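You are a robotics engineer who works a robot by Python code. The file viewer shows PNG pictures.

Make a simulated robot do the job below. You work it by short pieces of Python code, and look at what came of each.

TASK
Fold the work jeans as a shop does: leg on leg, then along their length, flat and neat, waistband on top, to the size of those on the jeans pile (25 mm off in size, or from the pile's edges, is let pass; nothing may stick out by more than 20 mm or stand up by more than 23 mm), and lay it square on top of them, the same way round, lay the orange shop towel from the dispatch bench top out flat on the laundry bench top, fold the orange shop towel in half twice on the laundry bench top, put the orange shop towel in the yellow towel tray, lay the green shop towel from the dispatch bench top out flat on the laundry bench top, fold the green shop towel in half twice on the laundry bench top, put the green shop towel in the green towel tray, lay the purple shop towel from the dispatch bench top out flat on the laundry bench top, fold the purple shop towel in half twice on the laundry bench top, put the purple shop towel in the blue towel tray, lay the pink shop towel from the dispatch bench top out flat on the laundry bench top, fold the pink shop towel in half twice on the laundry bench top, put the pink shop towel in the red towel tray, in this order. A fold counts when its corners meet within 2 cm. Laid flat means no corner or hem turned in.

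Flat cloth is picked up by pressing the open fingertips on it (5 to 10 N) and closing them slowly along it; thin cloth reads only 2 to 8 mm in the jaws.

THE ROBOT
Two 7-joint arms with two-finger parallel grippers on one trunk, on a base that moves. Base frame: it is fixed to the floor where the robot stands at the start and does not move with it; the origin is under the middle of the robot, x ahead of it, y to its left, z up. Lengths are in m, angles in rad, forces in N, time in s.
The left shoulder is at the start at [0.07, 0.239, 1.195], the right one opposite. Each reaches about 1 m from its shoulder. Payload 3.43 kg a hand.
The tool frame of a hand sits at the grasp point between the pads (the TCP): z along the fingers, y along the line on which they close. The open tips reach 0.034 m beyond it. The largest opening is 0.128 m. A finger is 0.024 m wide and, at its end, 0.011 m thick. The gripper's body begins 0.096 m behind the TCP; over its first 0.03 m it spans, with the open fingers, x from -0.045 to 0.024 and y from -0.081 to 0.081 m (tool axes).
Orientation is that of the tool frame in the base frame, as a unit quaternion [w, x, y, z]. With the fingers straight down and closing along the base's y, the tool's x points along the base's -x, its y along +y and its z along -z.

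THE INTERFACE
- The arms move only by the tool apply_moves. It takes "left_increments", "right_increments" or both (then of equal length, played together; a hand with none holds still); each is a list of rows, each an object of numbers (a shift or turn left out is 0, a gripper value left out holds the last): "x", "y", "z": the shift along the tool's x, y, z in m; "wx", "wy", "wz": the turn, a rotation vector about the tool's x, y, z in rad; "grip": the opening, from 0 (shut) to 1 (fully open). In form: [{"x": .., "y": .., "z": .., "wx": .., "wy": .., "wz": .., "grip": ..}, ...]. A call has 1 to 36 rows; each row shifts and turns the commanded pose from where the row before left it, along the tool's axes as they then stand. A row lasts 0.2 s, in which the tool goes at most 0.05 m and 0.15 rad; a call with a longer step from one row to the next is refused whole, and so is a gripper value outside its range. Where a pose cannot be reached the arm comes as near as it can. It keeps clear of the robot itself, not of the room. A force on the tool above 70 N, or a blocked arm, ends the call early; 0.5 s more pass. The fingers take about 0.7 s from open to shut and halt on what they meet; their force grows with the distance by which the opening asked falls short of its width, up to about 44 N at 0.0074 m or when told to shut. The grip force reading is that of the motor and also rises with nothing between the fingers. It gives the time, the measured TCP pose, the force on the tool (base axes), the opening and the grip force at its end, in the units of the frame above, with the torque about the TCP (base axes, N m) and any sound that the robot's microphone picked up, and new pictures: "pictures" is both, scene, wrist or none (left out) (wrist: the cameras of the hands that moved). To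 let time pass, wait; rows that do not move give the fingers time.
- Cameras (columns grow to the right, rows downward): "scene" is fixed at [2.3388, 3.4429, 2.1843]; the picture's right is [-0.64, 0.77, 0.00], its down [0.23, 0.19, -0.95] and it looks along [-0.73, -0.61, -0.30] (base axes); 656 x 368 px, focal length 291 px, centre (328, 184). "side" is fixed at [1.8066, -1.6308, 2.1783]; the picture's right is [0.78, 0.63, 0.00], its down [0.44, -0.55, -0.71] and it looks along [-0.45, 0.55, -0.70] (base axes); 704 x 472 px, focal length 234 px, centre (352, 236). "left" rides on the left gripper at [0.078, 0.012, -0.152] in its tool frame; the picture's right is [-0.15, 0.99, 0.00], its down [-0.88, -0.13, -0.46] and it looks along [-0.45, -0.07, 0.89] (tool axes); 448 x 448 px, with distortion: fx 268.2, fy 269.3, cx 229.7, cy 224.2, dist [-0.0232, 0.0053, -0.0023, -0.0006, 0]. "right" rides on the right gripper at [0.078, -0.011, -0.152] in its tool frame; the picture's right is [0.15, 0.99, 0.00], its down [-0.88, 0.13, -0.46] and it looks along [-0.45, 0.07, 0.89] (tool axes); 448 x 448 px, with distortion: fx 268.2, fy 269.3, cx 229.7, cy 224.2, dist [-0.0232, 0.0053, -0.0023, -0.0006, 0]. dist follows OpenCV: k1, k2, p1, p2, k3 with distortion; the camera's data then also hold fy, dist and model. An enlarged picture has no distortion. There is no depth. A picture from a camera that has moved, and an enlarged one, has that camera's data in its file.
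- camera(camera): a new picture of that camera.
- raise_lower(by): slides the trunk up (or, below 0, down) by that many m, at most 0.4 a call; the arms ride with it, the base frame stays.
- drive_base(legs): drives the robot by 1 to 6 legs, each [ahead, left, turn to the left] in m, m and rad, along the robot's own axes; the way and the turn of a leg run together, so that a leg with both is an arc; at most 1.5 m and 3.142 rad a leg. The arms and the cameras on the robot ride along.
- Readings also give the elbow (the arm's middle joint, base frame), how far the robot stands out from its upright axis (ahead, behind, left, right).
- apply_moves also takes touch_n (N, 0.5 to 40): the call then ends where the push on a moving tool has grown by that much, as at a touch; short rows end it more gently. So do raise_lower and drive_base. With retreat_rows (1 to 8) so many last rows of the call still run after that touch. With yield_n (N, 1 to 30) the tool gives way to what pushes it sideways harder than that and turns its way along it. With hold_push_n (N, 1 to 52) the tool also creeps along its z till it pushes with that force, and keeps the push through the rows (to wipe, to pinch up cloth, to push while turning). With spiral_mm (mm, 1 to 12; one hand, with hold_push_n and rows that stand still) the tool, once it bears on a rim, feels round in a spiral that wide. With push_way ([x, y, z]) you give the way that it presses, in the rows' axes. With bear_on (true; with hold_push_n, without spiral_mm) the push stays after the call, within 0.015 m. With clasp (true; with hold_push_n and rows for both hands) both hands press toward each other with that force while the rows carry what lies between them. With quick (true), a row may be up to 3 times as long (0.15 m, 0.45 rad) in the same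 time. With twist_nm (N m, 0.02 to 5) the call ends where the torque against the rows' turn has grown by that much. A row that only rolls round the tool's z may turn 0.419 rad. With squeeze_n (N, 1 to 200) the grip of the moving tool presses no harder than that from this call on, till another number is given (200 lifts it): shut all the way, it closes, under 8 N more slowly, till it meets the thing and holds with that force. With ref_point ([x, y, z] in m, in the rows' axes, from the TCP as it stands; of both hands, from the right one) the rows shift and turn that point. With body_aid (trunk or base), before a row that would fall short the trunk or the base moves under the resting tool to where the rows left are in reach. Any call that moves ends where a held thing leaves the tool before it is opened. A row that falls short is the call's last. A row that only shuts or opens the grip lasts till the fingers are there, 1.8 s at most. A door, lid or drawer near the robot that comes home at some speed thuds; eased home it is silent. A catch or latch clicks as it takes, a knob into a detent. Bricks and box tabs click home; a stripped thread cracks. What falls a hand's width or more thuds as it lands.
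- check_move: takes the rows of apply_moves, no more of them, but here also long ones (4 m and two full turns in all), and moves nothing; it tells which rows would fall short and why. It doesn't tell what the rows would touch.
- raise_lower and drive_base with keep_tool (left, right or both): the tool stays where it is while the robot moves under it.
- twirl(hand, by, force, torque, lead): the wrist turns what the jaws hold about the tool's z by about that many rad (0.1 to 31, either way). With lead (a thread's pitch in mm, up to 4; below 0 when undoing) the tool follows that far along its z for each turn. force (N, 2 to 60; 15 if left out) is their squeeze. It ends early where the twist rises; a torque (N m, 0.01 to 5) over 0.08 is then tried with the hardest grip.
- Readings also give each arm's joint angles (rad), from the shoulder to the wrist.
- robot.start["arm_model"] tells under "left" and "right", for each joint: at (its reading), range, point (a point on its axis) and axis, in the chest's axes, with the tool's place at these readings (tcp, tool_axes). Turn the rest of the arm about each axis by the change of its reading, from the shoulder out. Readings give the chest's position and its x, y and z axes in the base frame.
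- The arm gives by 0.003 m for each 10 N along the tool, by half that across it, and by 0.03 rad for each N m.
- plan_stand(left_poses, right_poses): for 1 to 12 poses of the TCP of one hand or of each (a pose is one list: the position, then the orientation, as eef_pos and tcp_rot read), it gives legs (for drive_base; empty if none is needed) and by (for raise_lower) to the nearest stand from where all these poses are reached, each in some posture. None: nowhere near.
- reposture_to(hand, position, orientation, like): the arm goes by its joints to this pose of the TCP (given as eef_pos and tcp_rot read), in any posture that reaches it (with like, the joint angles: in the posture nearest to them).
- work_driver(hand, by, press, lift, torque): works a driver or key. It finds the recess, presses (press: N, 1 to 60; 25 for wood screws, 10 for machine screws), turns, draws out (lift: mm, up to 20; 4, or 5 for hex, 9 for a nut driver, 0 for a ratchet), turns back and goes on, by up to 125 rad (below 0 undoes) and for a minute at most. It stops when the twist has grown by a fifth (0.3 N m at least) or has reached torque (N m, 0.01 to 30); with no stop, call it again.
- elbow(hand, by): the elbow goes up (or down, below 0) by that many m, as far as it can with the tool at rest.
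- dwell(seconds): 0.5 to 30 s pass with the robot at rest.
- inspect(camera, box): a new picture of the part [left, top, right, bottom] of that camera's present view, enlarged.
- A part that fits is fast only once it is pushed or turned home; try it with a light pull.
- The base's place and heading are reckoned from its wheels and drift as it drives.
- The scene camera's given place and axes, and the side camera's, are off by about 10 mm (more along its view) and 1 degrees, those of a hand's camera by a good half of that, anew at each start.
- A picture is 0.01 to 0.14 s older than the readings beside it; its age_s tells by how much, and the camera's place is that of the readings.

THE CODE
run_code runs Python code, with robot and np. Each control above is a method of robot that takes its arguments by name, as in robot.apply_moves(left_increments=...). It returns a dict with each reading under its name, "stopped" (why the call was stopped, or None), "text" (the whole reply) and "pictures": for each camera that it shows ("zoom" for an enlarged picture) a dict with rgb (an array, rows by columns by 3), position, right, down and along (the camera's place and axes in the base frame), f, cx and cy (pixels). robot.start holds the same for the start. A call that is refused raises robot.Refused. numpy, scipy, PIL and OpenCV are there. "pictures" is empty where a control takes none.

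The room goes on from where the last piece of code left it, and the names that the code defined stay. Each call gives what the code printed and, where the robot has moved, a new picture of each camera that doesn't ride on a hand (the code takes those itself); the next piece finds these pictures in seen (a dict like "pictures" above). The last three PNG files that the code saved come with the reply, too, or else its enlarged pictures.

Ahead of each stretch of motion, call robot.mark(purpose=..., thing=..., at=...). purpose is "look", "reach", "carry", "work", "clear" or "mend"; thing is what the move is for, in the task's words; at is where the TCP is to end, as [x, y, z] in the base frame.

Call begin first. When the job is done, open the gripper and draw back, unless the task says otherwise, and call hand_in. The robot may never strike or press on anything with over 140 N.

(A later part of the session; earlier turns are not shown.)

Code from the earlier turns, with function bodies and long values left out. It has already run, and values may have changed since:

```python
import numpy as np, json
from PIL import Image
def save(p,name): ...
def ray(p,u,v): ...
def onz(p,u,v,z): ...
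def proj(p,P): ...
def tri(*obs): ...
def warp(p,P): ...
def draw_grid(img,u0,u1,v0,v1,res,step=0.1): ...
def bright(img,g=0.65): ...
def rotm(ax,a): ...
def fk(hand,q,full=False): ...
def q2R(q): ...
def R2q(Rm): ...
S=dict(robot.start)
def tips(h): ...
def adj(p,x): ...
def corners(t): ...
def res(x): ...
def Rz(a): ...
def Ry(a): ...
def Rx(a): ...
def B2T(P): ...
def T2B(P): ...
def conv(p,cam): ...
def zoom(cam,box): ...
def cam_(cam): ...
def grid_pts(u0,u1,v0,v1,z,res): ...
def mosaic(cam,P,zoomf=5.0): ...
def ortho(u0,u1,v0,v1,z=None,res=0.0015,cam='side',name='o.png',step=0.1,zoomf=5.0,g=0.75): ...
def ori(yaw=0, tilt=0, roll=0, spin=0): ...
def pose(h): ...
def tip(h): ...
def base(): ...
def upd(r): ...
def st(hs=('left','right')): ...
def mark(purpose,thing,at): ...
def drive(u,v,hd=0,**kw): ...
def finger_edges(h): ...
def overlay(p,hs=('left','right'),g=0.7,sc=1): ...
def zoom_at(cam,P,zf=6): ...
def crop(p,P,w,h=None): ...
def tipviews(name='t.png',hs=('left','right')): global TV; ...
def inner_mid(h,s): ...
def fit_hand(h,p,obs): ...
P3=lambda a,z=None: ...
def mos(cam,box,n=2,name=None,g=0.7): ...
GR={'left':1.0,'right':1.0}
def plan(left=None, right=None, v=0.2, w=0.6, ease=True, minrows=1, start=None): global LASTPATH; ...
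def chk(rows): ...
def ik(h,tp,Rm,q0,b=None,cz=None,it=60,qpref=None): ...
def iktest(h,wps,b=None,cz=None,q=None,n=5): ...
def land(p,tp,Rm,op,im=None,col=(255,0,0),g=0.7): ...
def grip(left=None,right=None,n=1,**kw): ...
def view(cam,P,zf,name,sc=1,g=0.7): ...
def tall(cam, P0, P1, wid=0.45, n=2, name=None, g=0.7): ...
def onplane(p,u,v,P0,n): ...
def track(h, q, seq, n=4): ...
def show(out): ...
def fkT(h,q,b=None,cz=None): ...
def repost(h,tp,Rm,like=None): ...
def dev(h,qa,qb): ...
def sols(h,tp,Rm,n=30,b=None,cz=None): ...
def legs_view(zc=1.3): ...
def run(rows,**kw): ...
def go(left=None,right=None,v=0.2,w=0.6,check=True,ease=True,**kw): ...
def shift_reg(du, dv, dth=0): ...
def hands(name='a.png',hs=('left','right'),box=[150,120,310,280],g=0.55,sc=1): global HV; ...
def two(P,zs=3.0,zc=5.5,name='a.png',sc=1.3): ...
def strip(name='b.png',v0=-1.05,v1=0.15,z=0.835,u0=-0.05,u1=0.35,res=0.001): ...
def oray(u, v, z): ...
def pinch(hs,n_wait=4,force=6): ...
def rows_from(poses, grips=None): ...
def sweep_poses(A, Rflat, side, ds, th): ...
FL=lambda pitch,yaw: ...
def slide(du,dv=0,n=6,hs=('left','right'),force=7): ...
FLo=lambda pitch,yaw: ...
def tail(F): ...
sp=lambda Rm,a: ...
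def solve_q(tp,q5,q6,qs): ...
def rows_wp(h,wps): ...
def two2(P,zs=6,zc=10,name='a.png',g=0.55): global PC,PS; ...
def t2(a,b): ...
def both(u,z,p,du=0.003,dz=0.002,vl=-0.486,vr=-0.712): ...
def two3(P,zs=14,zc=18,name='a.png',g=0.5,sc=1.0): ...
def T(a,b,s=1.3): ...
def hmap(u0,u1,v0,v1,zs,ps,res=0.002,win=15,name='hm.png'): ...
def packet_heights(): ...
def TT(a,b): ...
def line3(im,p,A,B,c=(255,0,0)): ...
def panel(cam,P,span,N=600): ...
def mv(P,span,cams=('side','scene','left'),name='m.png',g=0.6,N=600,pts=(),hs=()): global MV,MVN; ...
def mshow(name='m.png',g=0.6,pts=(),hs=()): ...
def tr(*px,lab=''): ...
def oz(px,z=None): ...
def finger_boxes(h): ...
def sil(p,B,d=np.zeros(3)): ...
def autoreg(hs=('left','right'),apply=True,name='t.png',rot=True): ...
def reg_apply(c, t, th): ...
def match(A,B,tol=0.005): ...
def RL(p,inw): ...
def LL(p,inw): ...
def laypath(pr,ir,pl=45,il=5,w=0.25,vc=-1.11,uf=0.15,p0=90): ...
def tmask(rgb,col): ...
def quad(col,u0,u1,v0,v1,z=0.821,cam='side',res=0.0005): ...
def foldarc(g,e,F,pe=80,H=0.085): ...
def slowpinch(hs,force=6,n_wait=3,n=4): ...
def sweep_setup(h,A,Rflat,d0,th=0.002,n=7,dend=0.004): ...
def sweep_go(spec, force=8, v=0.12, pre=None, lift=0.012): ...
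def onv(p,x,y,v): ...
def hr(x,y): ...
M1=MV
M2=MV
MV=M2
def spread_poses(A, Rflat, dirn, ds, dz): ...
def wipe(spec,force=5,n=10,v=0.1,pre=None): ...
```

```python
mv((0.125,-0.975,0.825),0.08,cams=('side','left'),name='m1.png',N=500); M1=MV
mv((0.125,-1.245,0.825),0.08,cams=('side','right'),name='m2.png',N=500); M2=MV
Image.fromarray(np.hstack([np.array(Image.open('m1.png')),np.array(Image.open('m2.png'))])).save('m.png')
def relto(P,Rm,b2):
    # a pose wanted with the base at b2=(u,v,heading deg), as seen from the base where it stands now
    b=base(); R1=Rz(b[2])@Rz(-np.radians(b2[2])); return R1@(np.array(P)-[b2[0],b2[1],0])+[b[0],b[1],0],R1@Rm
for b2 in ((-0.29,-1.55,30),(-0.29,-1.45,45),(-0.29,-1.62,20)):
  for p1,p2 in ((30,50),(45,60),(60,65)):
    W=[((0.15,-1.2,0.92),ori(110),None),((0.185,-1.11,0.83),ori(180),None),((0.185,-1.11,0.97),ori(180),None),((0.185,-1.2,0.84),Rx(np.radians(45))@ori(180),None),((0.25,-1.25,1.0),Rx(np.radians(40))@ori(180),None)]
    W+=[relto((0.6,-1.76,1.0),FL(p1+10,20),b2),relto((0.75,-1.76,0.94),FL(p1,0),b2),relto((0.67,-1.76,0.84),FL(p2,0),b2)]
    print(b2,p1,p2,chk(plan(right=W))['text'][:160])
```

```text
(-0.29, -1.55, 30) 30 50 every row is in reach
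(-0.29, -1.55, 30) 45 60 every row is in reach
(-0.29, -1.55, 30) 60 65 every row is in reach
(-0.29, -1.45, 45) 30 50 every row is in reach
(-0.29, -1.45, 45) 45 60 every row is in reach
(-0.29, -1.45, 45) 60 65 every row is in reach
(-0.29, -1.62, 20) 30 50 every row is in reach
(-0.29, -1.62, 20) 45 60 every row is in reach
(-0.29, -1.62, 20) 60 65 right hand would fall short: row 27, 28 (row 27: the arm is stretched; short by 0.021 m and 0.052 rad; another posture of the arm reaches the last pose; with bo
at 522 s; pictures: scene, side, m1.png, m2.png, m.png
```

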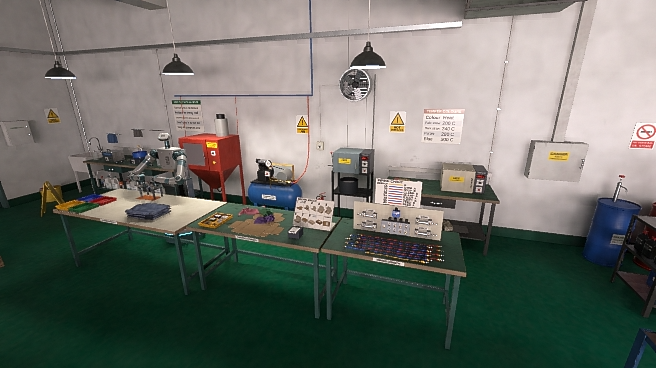

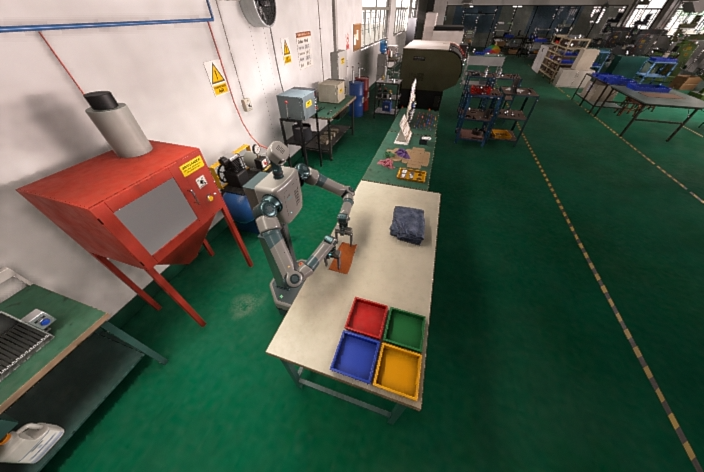

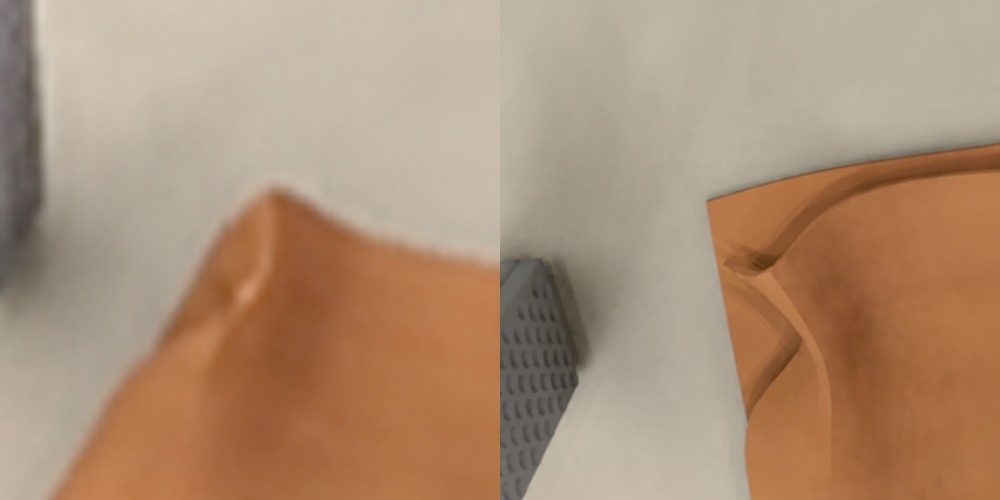

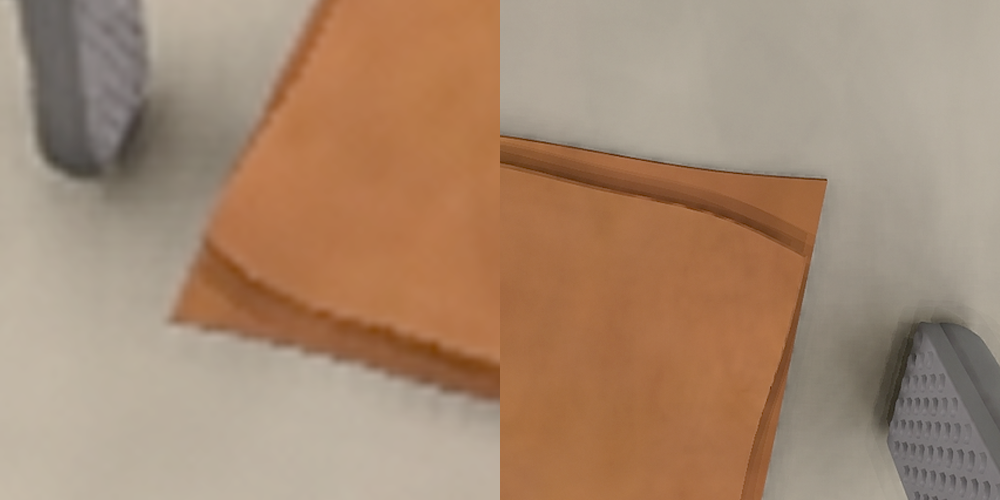

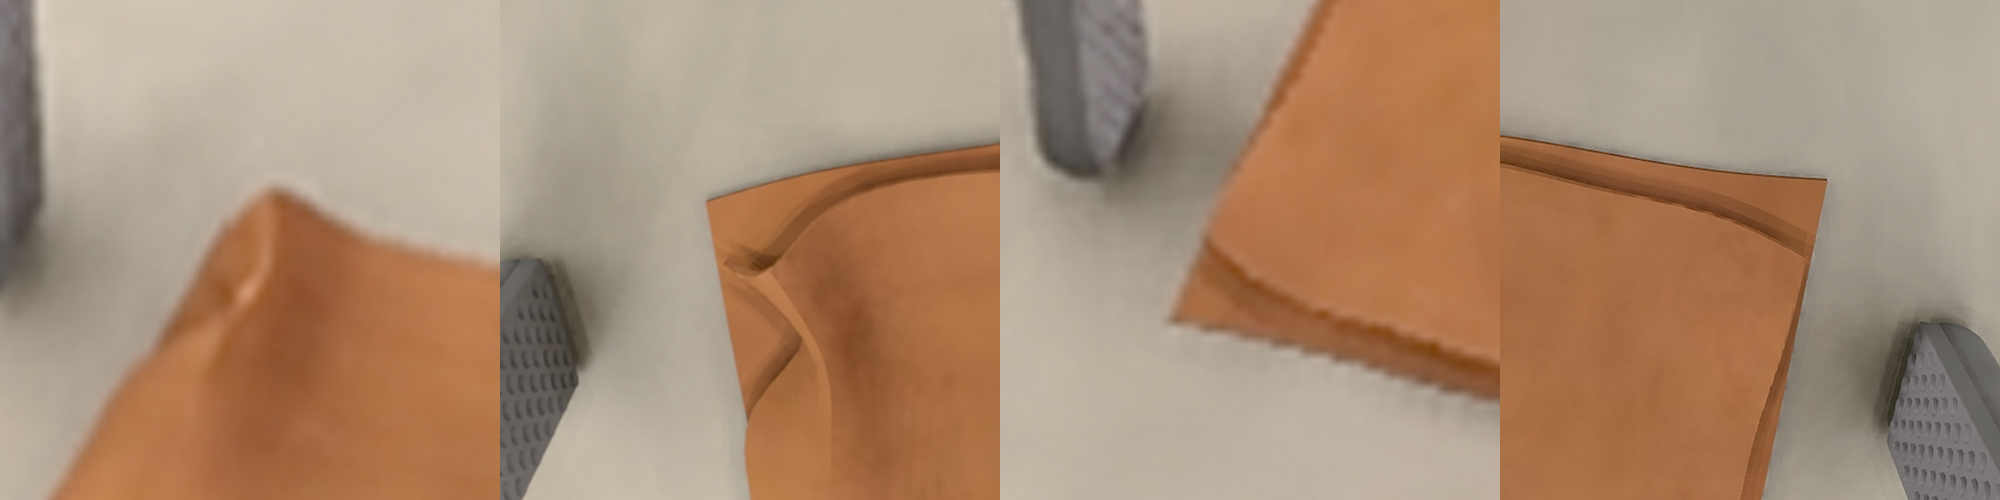

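```python
MVN=500; MV=M2; a=tr((171,320),(827,180),lab='R bottom'); b_=tr((208,237),(806,257),lab='R top'); print(np.linalg.norm(a-b_))
MV=M1; print('L bottom',np.round(oz((707,200),0.821),4),'L top',np.round(oz((722,262),0.824),4),np.round(oz((722,262),0.83),4)); tr((275,188),(770,275),lab='ridge'); tr((243,300),(802,340),lab='ridge2')
ortho(0.06,0.32,-1.3,-0.92,z=0.822,res=0.0004,name='o.png',step=0.02)
```

```text
R bottom [ 0.114 -1.255  0.815] [0.0007, 0.0007]
R top [ 0.117 -1.245  0.825] [0.0009, 0.0009]
0.014387136927344897
L bottom [ 0.1192 -0.9671  0.821 ] L top [ 0.1199 -0.9767  0.824 ] [ 0.1212 -0.9745  0.83  ]
ridge [ 0.13  -0.974  0.84 ] [0.0002, 0.0002]
ridge2 [ 0.13 -0.99  0.83] [0.0008, 0.0008]
at 522 s; pictures: o.png
```

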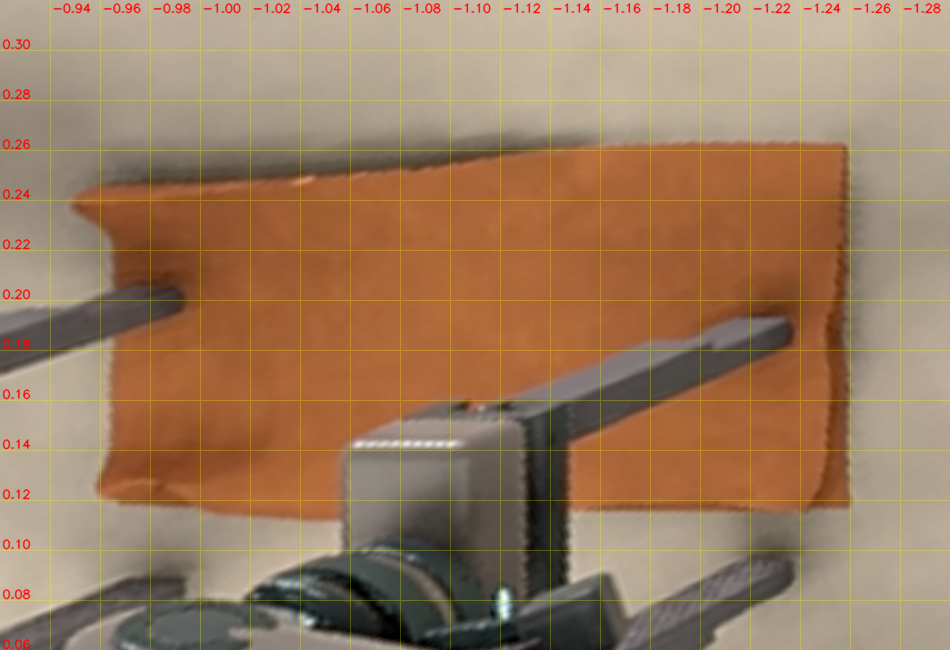

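```python
mark('work','orange shop towel',(0.13,-1.2,0.86))
go(left=[(tip('left')+[0.003,0.005,0.04],None,None),((0.22,-0.90,0.93),FLo(75,-5),0.07),((0.30,-0.84,1.0),FLo(60,-10),0.05)],right=[(tip('right')+[0.003,0,0.035],ori(95),None),((0.14,-1.2,0.875),ori(135),0.04),((0.132,-1.15,0.865),ori(175),0.008)],v=0.15,w=0.7)
r=wipe({'right':((0.130,-1.13,0.824),(0,-1,0),ori(180),0.005,0.126,(0.0005,0.0005,0.0,0.0,0.0))},n=10)
st(['right'])
go(right=[(tip('right')+[0.003,0,0.025],None,None),((0.18,-1.111,0.885),ori(180),0.085)],v=0.12)
ortho(0.06,0.32,-1.3,-0.92,z=0.822,res=0.0004,name='o.png',step=0.02)
ortho(0.06,0.32,-1.3,-0.92,z=0.822,res=0.0004,name='o2.png',step=0.02,cam=cam_('right'))
```

```text
right tip [ 0.13  -1.192  0.823] z [-0.  0. -1.] y [ 0.01 -1.   -0.  ] F [-0.   0.5  5.3] open 0.126 gf 0.0 q [0.95, 0.56, -1.52, 2.1, -2.16, 1.58, 1.52] elb [ 0.09 -1.53  1.11]
base [-0.295 -1.091  0.007] chest z 1.3262 t 531.0
at 533 s; pictures: scene, side, o.png, o2.png
```

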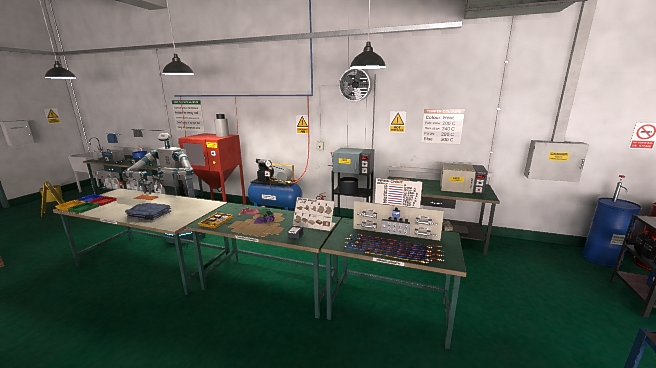

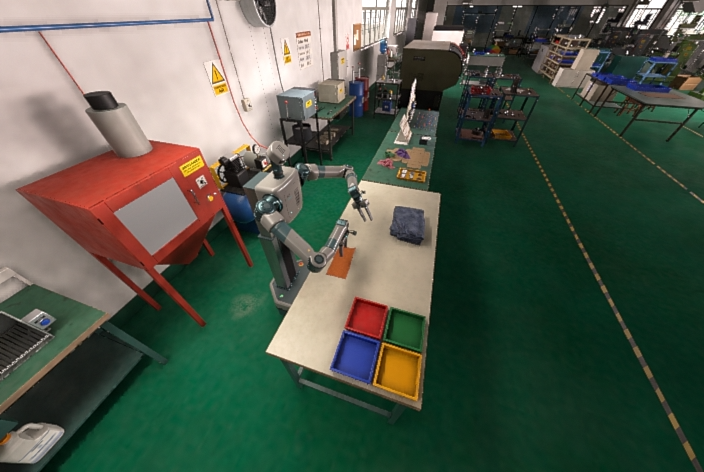

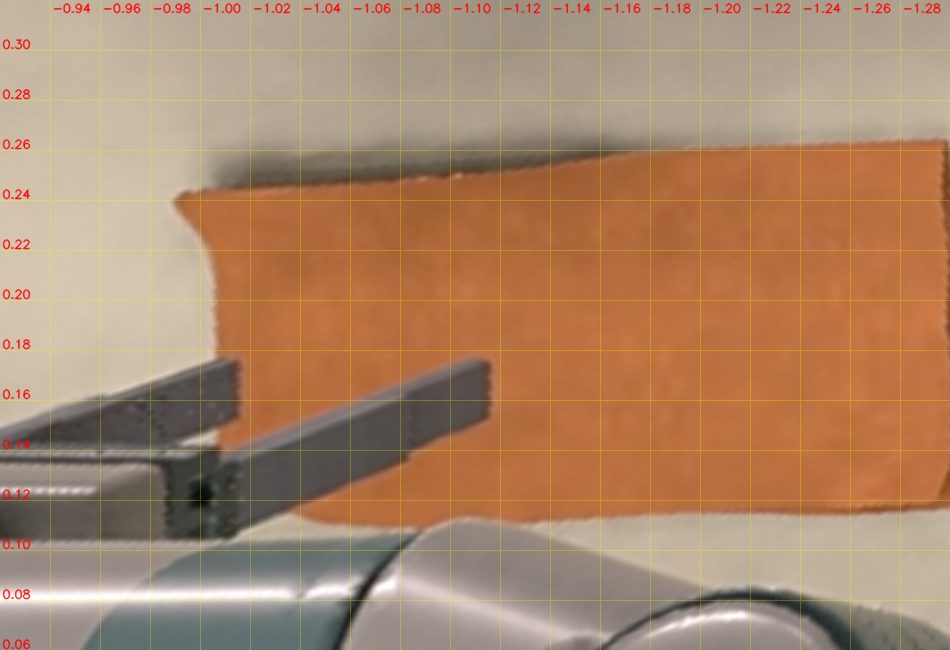

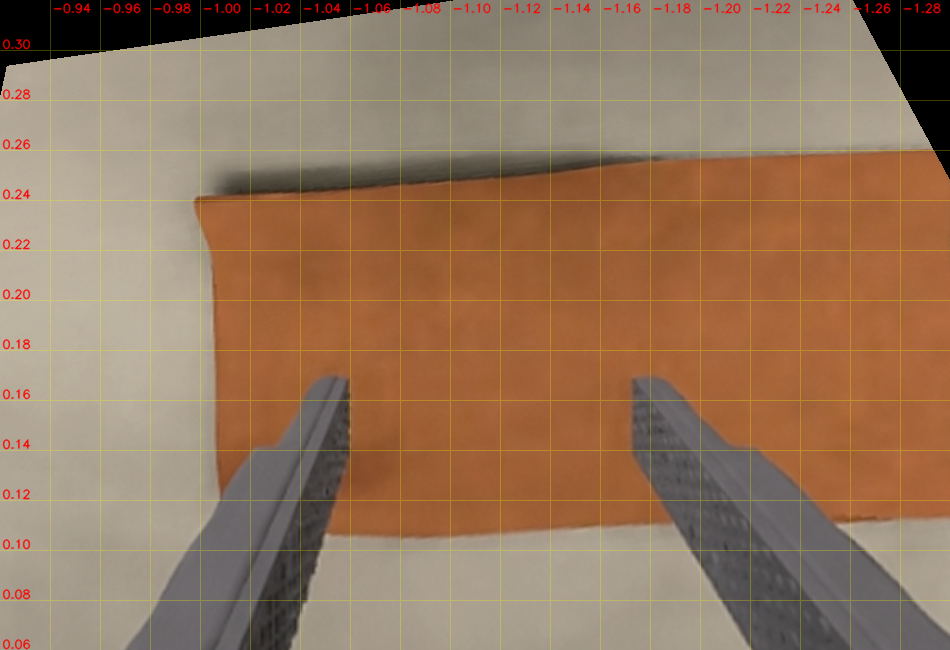

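```python
ortho(0.06,0.32,-1.34,-0.96,z=0.822,res=0.0004,name='o.png',step=0.02)
ortho(0.06,0.32,-1.34,-0.96,z=0.822,res=0.0004,name='o2.png',step=0.02,cam=cam_('right'))
mv((0.125,-1.285,0.825),0.08,cams=('side','right','scene'),N=500)
```

```text
at 533 s; pictures: o.png, o2.png, m.png
```

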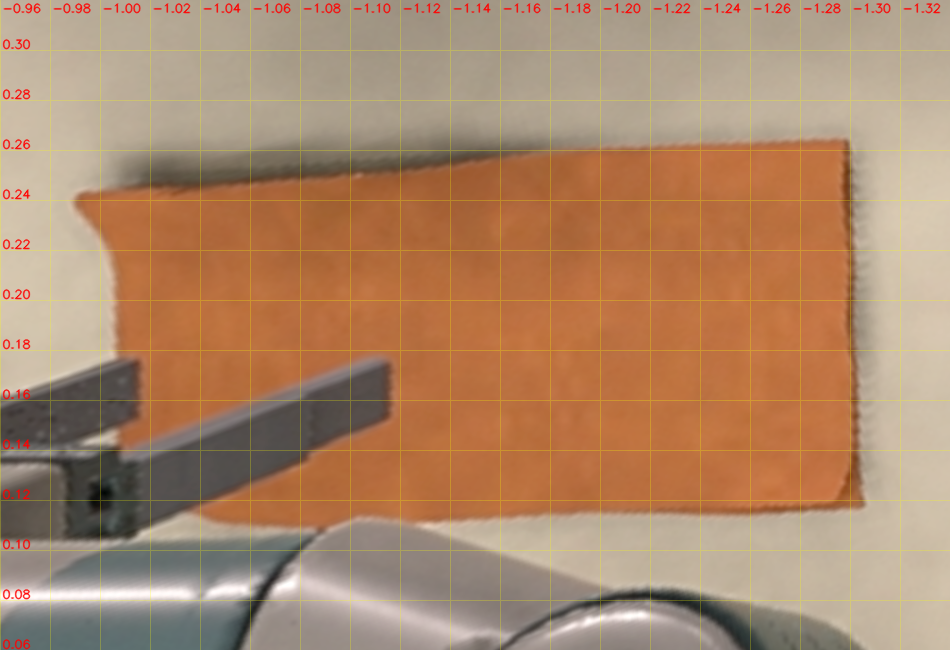

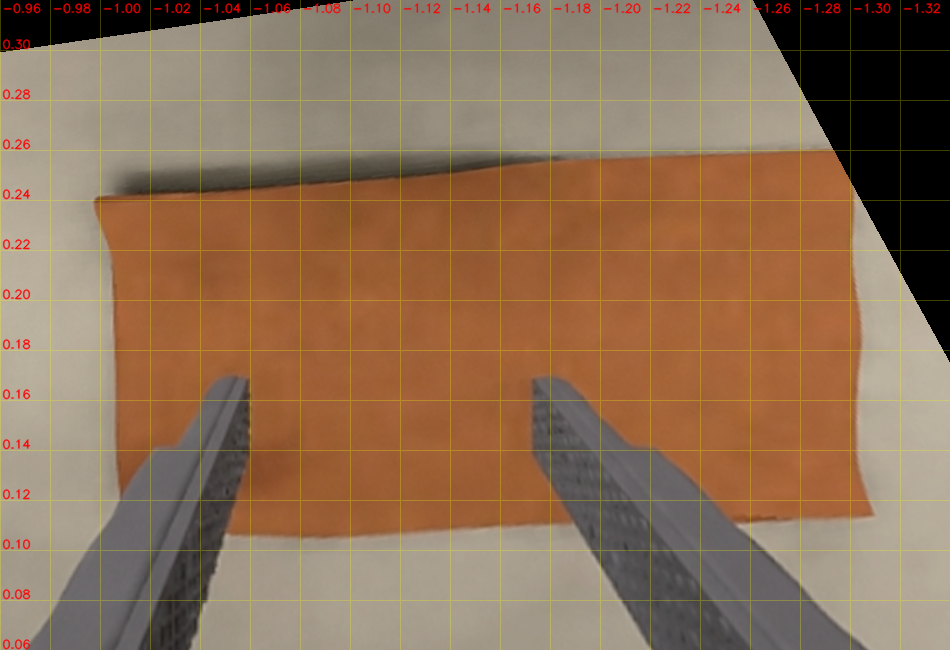

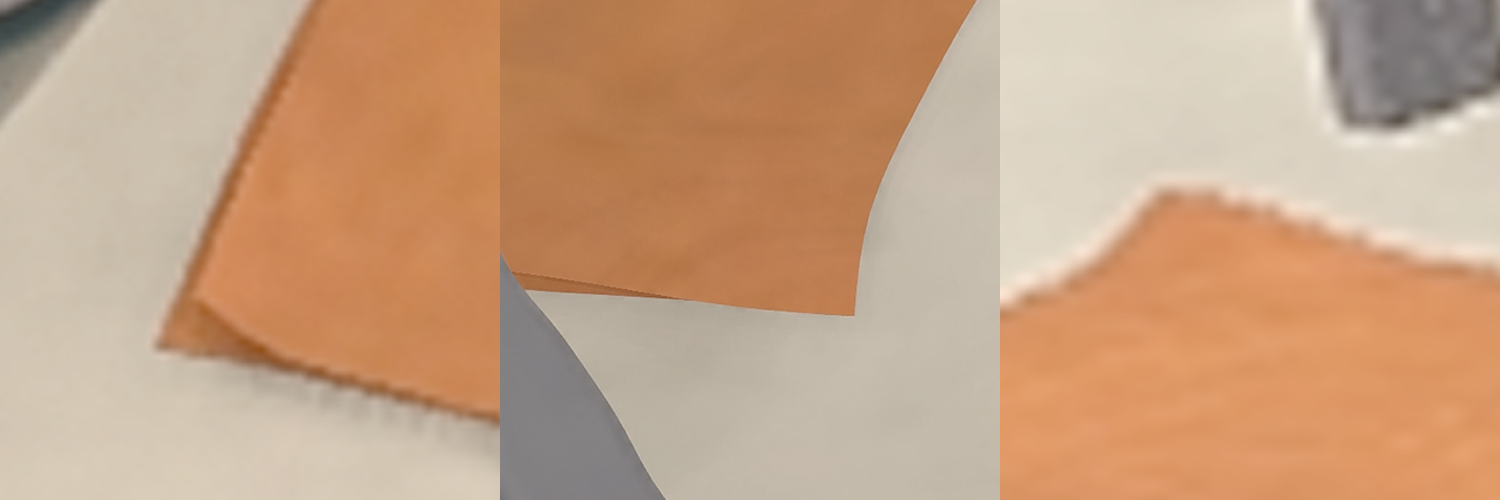

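```python
def midpinch(hs,force=8,n_wait=3,n=8):
    rows={}
    for h in hs:
        g=np.linspace(GR[h],0.03,n+1)[1:]
        rows[h]=[dict() for _ in range(n_wait)]+[dict(grip=float(x),x=0.0006*(-1)**i) for i,x in enumerate(g)]+[dict(grip=0.0)]
    return run(rows,hold_push_n=force)
mark('work','orange shop towel',(0.18,-1.157,0.858))
go(right=[((0.18,-1.157,0.85),ori(181),0.078),((0.18,-1.157,0.827),ori(181),0.078)],v=0.1)
t0=S['time']; r=midpinch(('right',)); print(S['time']-t0); st(['right']); print(S['right_moment'])
mv((0.18,-1.157,0.84),0.34,cams=('side','scene','left'))
hands('h.png',hs=('right',),box=[0,0,448,448],g=0.6,sc=1.6)
```

```text
7.699999999999932
right tip [ 0.179 -1.156  0.823] z [-0.  0. -1.] y [ 0.02 -1.   -0.  ] F [0.3 0.5 7.5] open 0.0113 gf 40.5 q [1.0, 0.46, -1.5, 1.93, -2.12, 1.57, 1.44] elb [ 0.11 -1.49  1.11]
base [-0.295 -1.091  0.007] chest z 1.3257 t 542.3
[0.04, -0.01, 0.0]
at 542 s; pictures: scene, side, m.png, h.png
```

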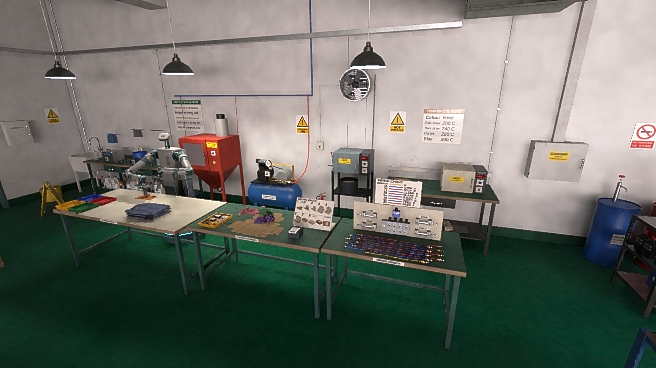

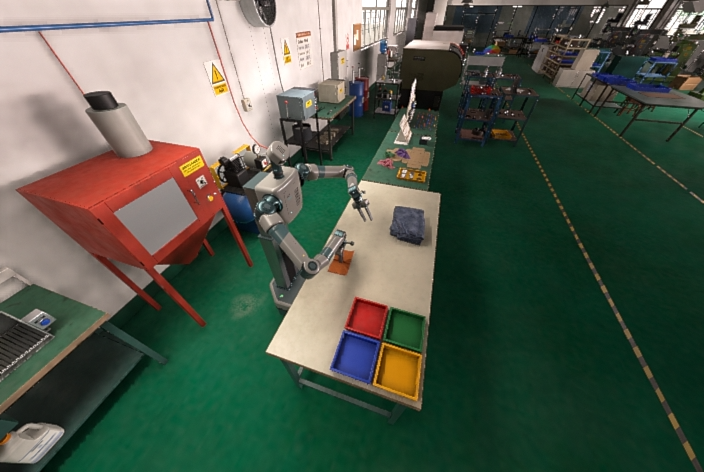

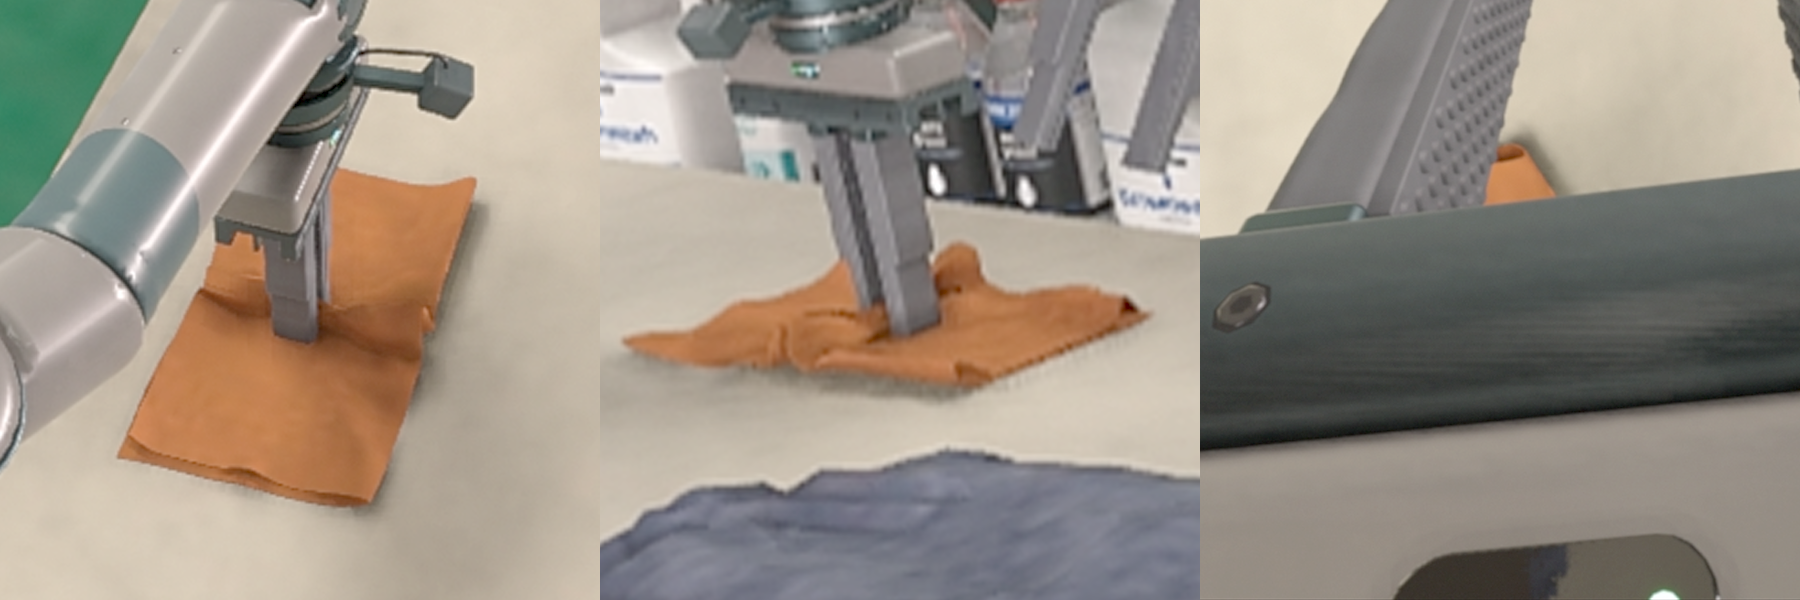

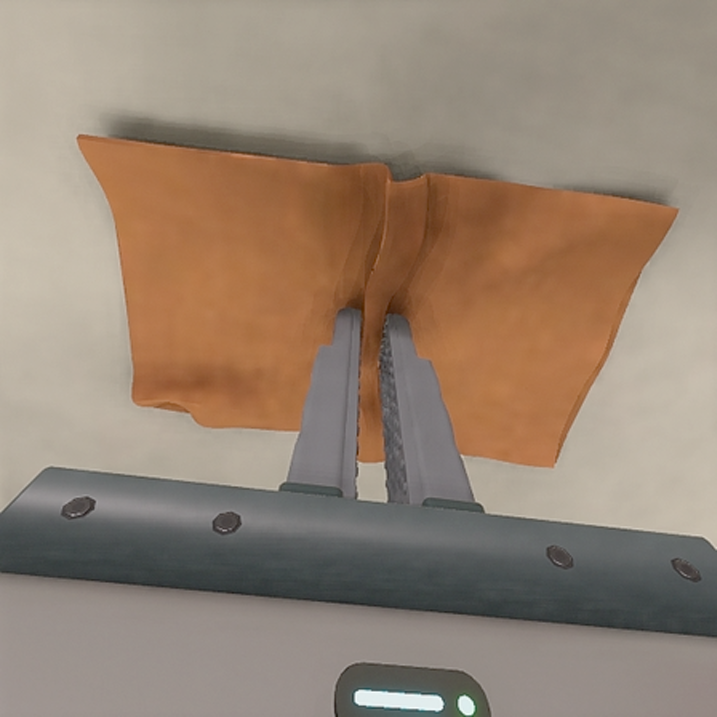

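```python
go(right=[((0.18,-1.157,0.88),ori(181),None),((0.185,-1.14,0.975),ori(181),None)],v=0.1); st(['right'])
mv((0.18,-1.14,0.91),0.26,cams=('side','scene','right'))
```

```text
right tip [ 0.184 -1.14   0.971] z [ 0. -0. -1.] y [ 0.02 -1.    0.  ] F [ 0.1 -0.   0. ] open 0.0106 gf 38.3 q [1.25, 0.43, -1.42, 2.07, -1.83, 1.72, 1.58] elb [ 0.15 -1.48  1.2 ]
base [-0.295 -1.091  0.007] chest z 1.3243 t 544.6
at 545 s; pictures: scene, side, m.png
```

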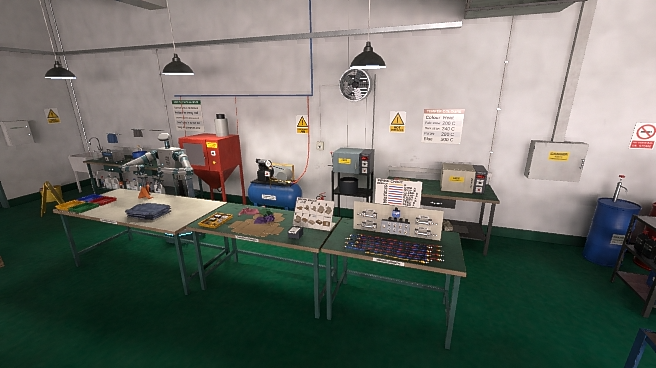

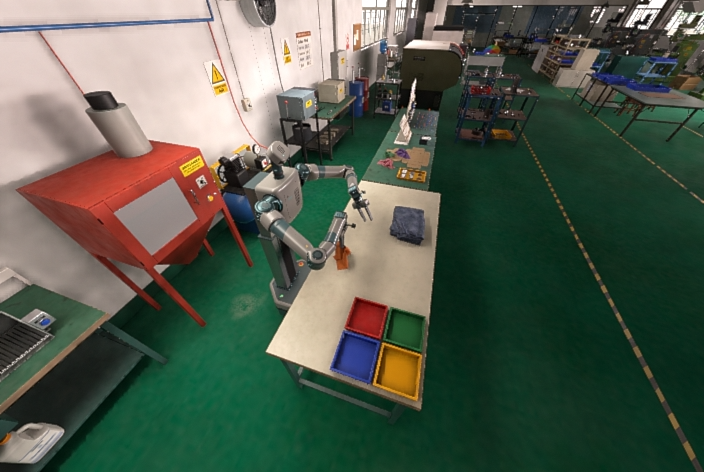

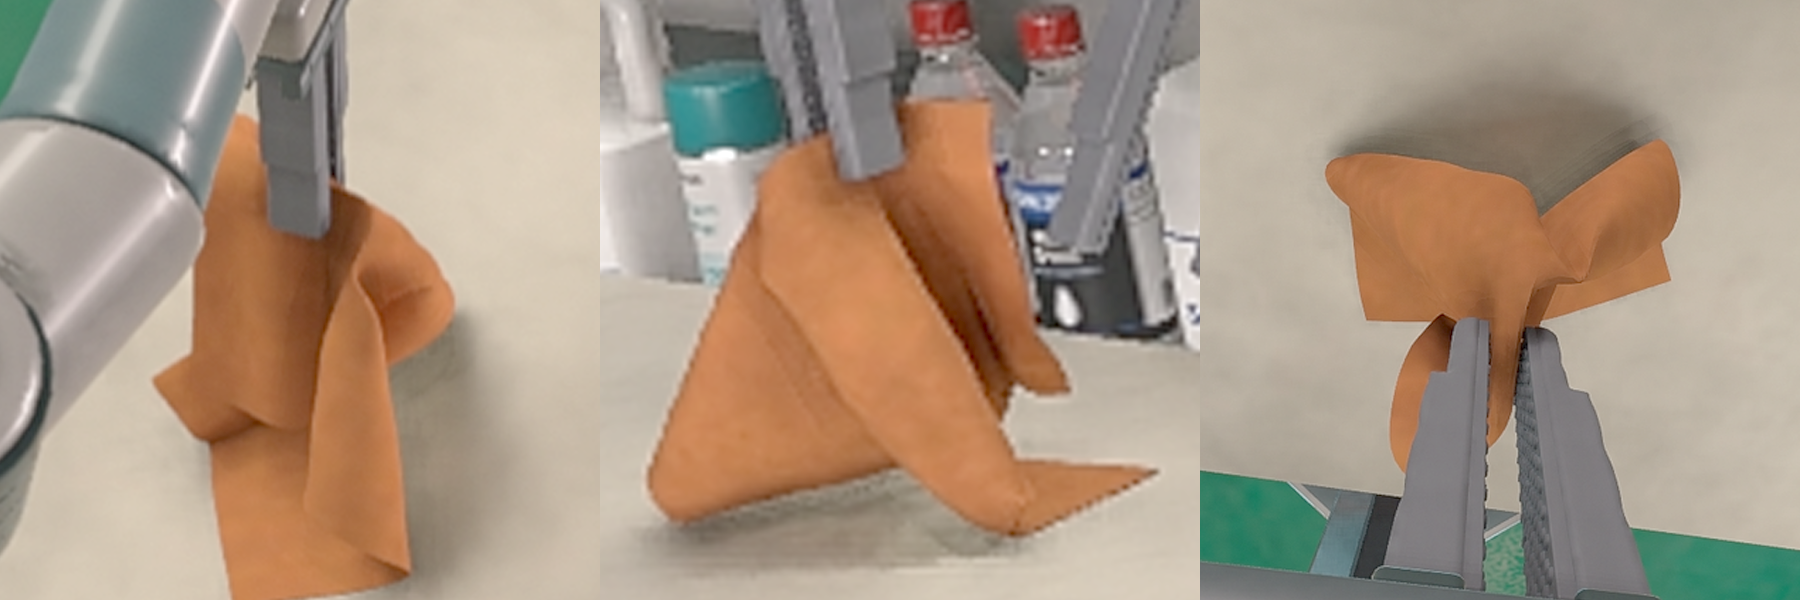

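```python
mark('mend','orange shop towel',(0.33,-1.12,1.29))
go(right=[((0.24,-1.14,1.1),ori(181),None),((0.34,-1.13,1.27),Rx(np.radians(20))@ori(181),None)],left=[((0.26,-0.85,1.02),ori(-45,65,0,-45),0.04),((0.22,-0.88,1.02),ori(-55,95),0.04)],v=0.16,w=0.7)
st()
mv((0.34,-1.11,1.12),0.4,cams=('side','scene','left'))
```

```text
left tip [ 0.218 -0.88   1.02 ] z [ 0.57 -0.82  0.09] y [ 0.82  0.57 -0.  ] F [0.4 0.1 0.1] open 0.0406 gf 0.1 q [0.17, 1.16, -0.85, 1.99, 0.44, 0.5, 0.41] elb [-0.18 -0.47  1.14]
right tip [ 0.34  -1.13   1.271] z [ 0.    0.35 -0.94] y [ 0.01 -0.94 -0.35] F [-0.4  0.1  0. ] open 0.0106 gf 38.4 q [1.65, 0.43, -1.13, 1.51, -1.37, 1.72, 1.15] elb [ 0.18 -1.48  1.37]
base [-0.295 -1.091  0.007] chest z 1.3231 t 550.7
at 551 s; pictures: scene, side, m.png
```

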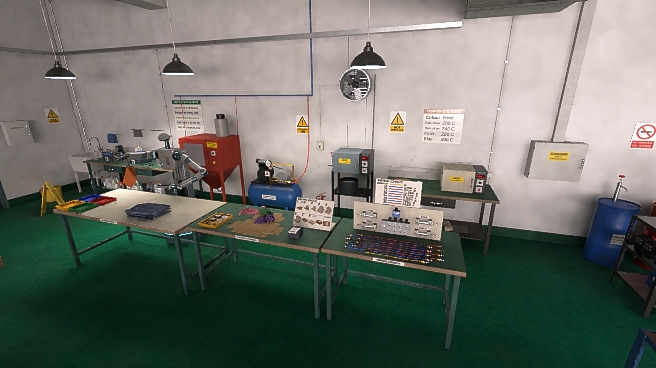

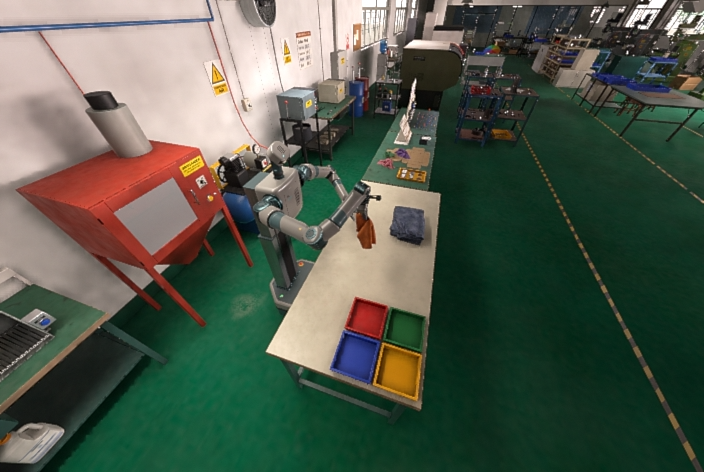

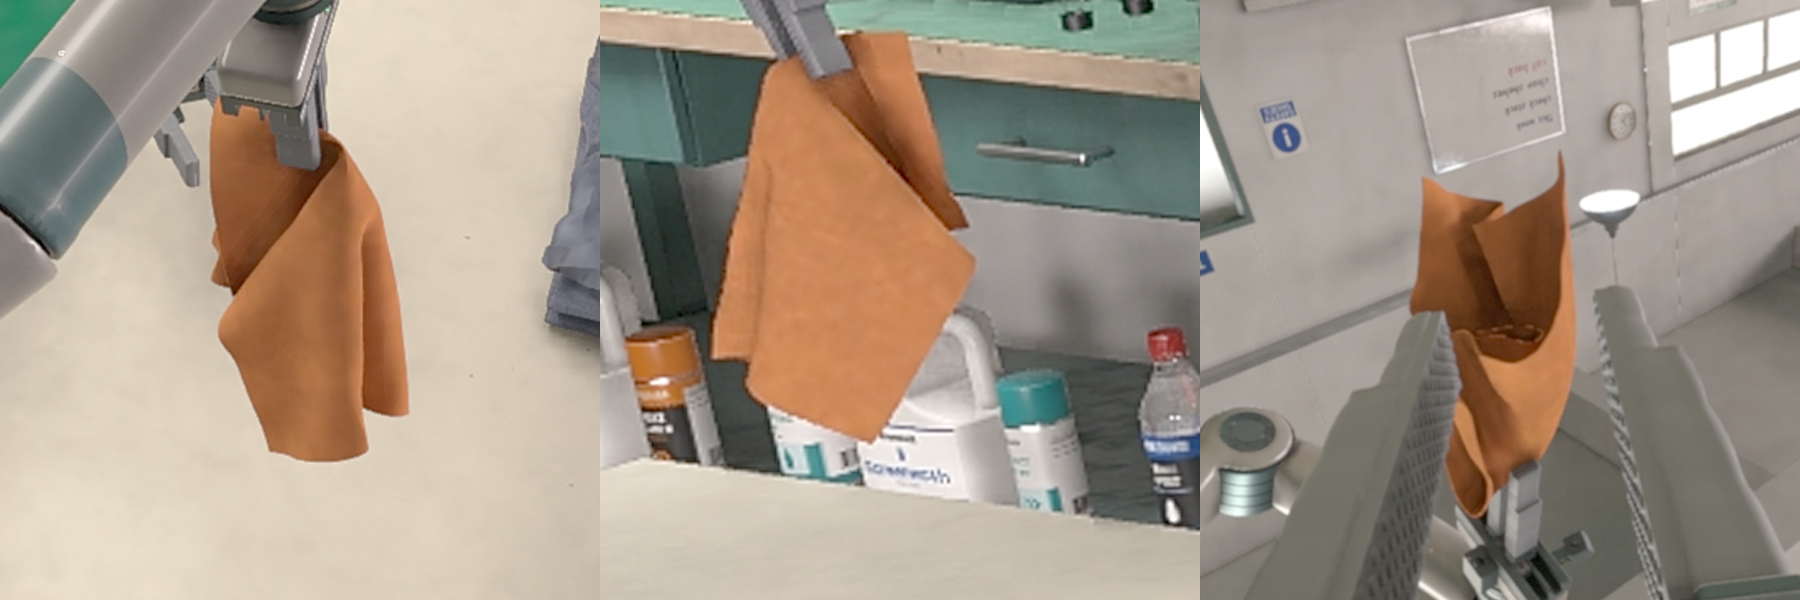

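```python
C=tr((873,443),(1560,150),lab='CL'); tr((270,452),(1423,177),lab='CR')
match(dict(a=(750,395),b=(975,262),c=(713,357)),dict(p=(1475,225),q=(1503,205),r=(1530,358),s=(1555,330),t=(1412,305),w=(1490,365)),0.004)
match(dict(A=(408,412),B=(366,455),C=(220,328)),dict(p=(1475,225),q=(1503,205),r=(1530,358),t=(1412,305),a=(750,395),b=(975,262),c=(713,357)),0.004)
```

```text
CL [ 0.392 -1.094  1.035] [0.0018, 0.0018]
CR [ 0.341 -1.185  1.048] [0.0018, 0.0018]
b r [ 0.324 -1.059  1.142] 0.0036 d to L 0.241 R 0.148
b w [ 0.307 -1.076  1.141] 0.0015 d to L 0.247 R 0.145
c q [ 0.407 -1.202  1.091] 0.0007 d to L 0.380 R 0.205
A a [ 0.426 -1.148  1.077] 0.0003 d to L 0.344 R 0.213
A c [ 0.43  -1.17   1.101] 0.0006 d to L 0.368 R 0.196
B q [ 0.412 -1.208  1.093] 0.0003 d to L 0.388 R 0.207
B a [ 0.405 -1.181  1.065] 0.0021 d to L 0.357 R 0.221
B c [ 0.409 -1.203  1.09 ] 0.0029 d to L 0.382 R 0.206
C t [ 0.296 -1.151  1.118] 0.0011 d to L 0.298 R 0.160
at 551 s; pictures: none, as the robot has not moved
```

```python
Rg=ori(-47,120); f=Rg[:,2]; fh=np.array([f[0],f[1],0])/np.hypot(f[0],f[1]); G=C+np.array([-0.004,-0.004,0.022])+0.014*fh
go(left=[(G-0.13*f+[0,0,0.01],ori(-49,112),0.036),(G-0.06*f,Rg,0.036)],v=0.16,w=0.6)
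st(['left'])
mv(G,0.16,cams=('side','scene','left'),pts=[G,C],hs=('left',))
```

```text
left tip [ 0.364 -1.074  1.026] z [ 0.6  -0.63  0.5 ] y [ 0.73  0.69 -0.  ] F [ 0.6  0.3 -0.4] open 0.0362 gf 0.1 q [0.36, 0.4, -0.82, 1.48, 0.35, 0.63, 0.21] elb [-0.07 -0.7   0.95]
base [-0.295 -1.091  0.007] chest z 1.3246 t 556.6
at 557 s; pictures: scene, side, m.png
```

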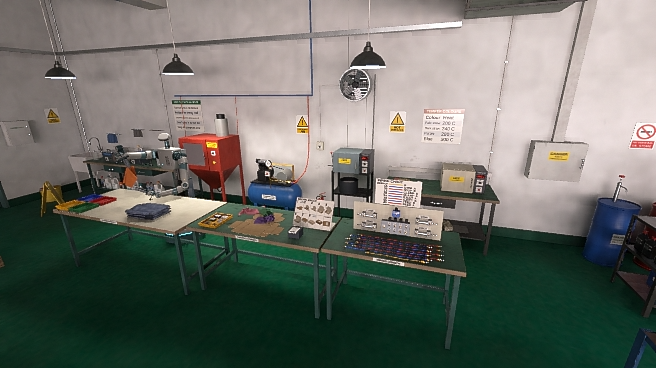

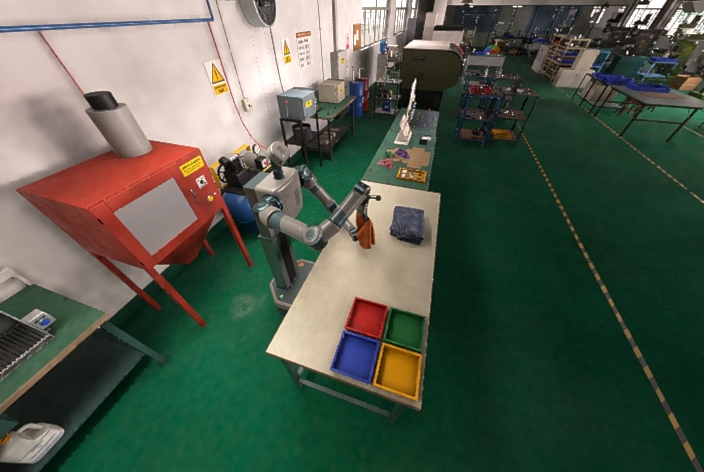

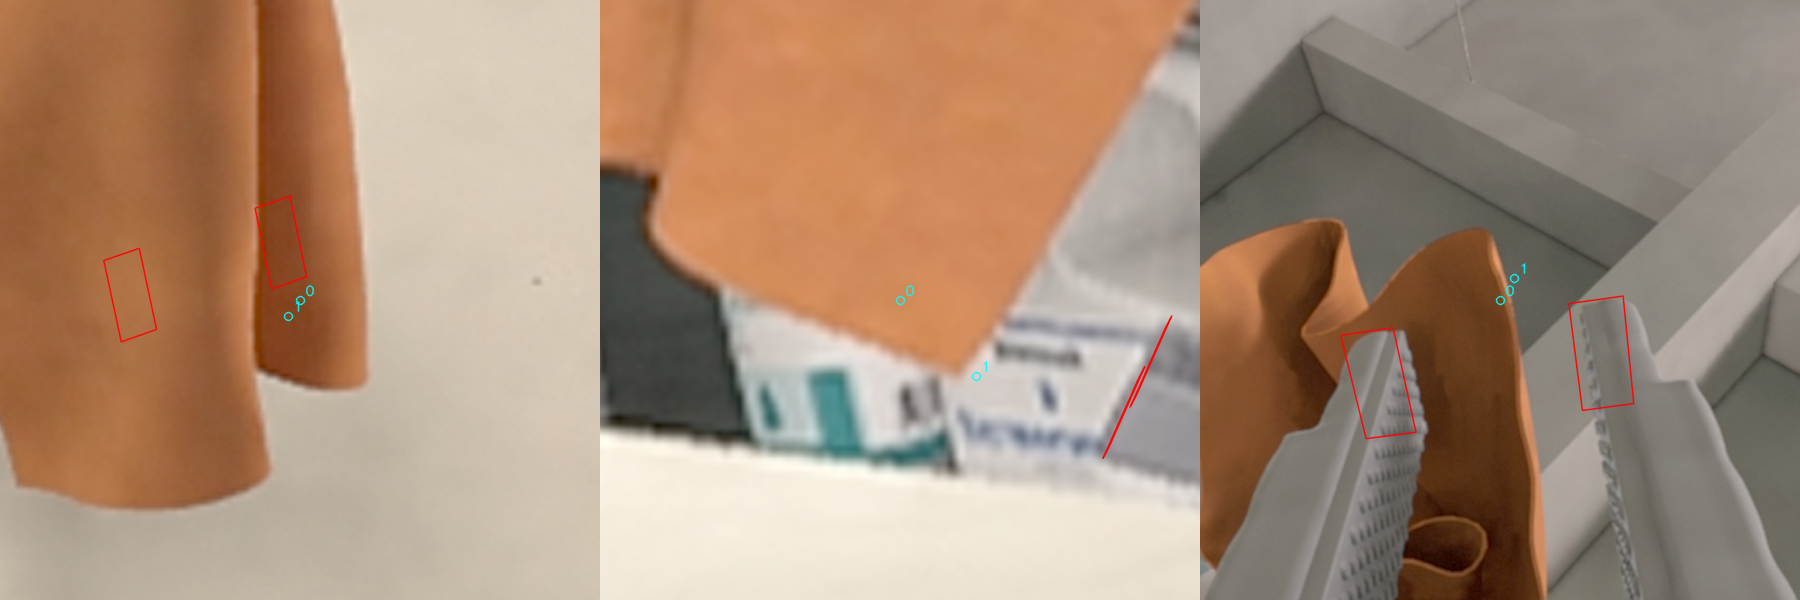

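```python
G=G+np.array([0.0,-0.003,0.002])
go(left=[(G,Rg,0.034)],v=0.08); grip(left=0); st(['left'])
mv(G,0.16,cams=('scene','left'),pts=[G])
def LT(p): return ((0.15,-0.985,0.84),LL(p,5),None)
def RT(p): return ((0.15,-1.235,0.84),RL(p,5),None)
cands={'A':[((0.38,-1.04,1.12),ori(-45,90),None),((0.36,-1.03,1.22),ori(-40,60,0,-30),None),((0.35,-1.06,1.26),LL(45,25),None)],
 'B':[((0.38,-1.04,1.12),ori(-35,95),None),((0.36,-1.03,1.2),ori(-25,70,0,-45),None),((0.35,-1.06,1.26),LL(45,10),None)],
 'C':[((0.38,-1.04,1.12),ori(-60,90),None),((0.36,-1.03,1.22),ori(-76,50),None),((0.35,-1.06,1.26),ori(-85,20),None)]}
for k,W in cands.items(): print(k,chk(plan(left=W))['text'][:100],'|',chk(plan(left=W+[((0.4,-0.985,1.15),LL(75,5),None),LT(40)]))['text'][:150])
```

```text
left tip [ 0.398 -1.108  1.059] z [ 0.59 -0.64  0.5 ] y [0.73 0.68 0.  ] F [ 0.7 -0.1 -0.1] open 0.0016 gf 44.0 q [0.45, 0.33, -0.83, 1.46, 0.35, 0.56, 0.22] elb [-0.03 -0.73  0.96]
base [-0.295 -1.091  0.007] chest z 1.3246 t 559.6
A every row is in reach | every row is in reach
B every row is in reach | every row is in reach
C every row is in reach | left hand would fall short: row 17, 18, 19 (row 17: joint 5, 7 at its end (1 is at the shoulder); short by 0.032 m and 0.052 rad; another posture of t
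at 560 s; pictures: scene, side, m.png
```

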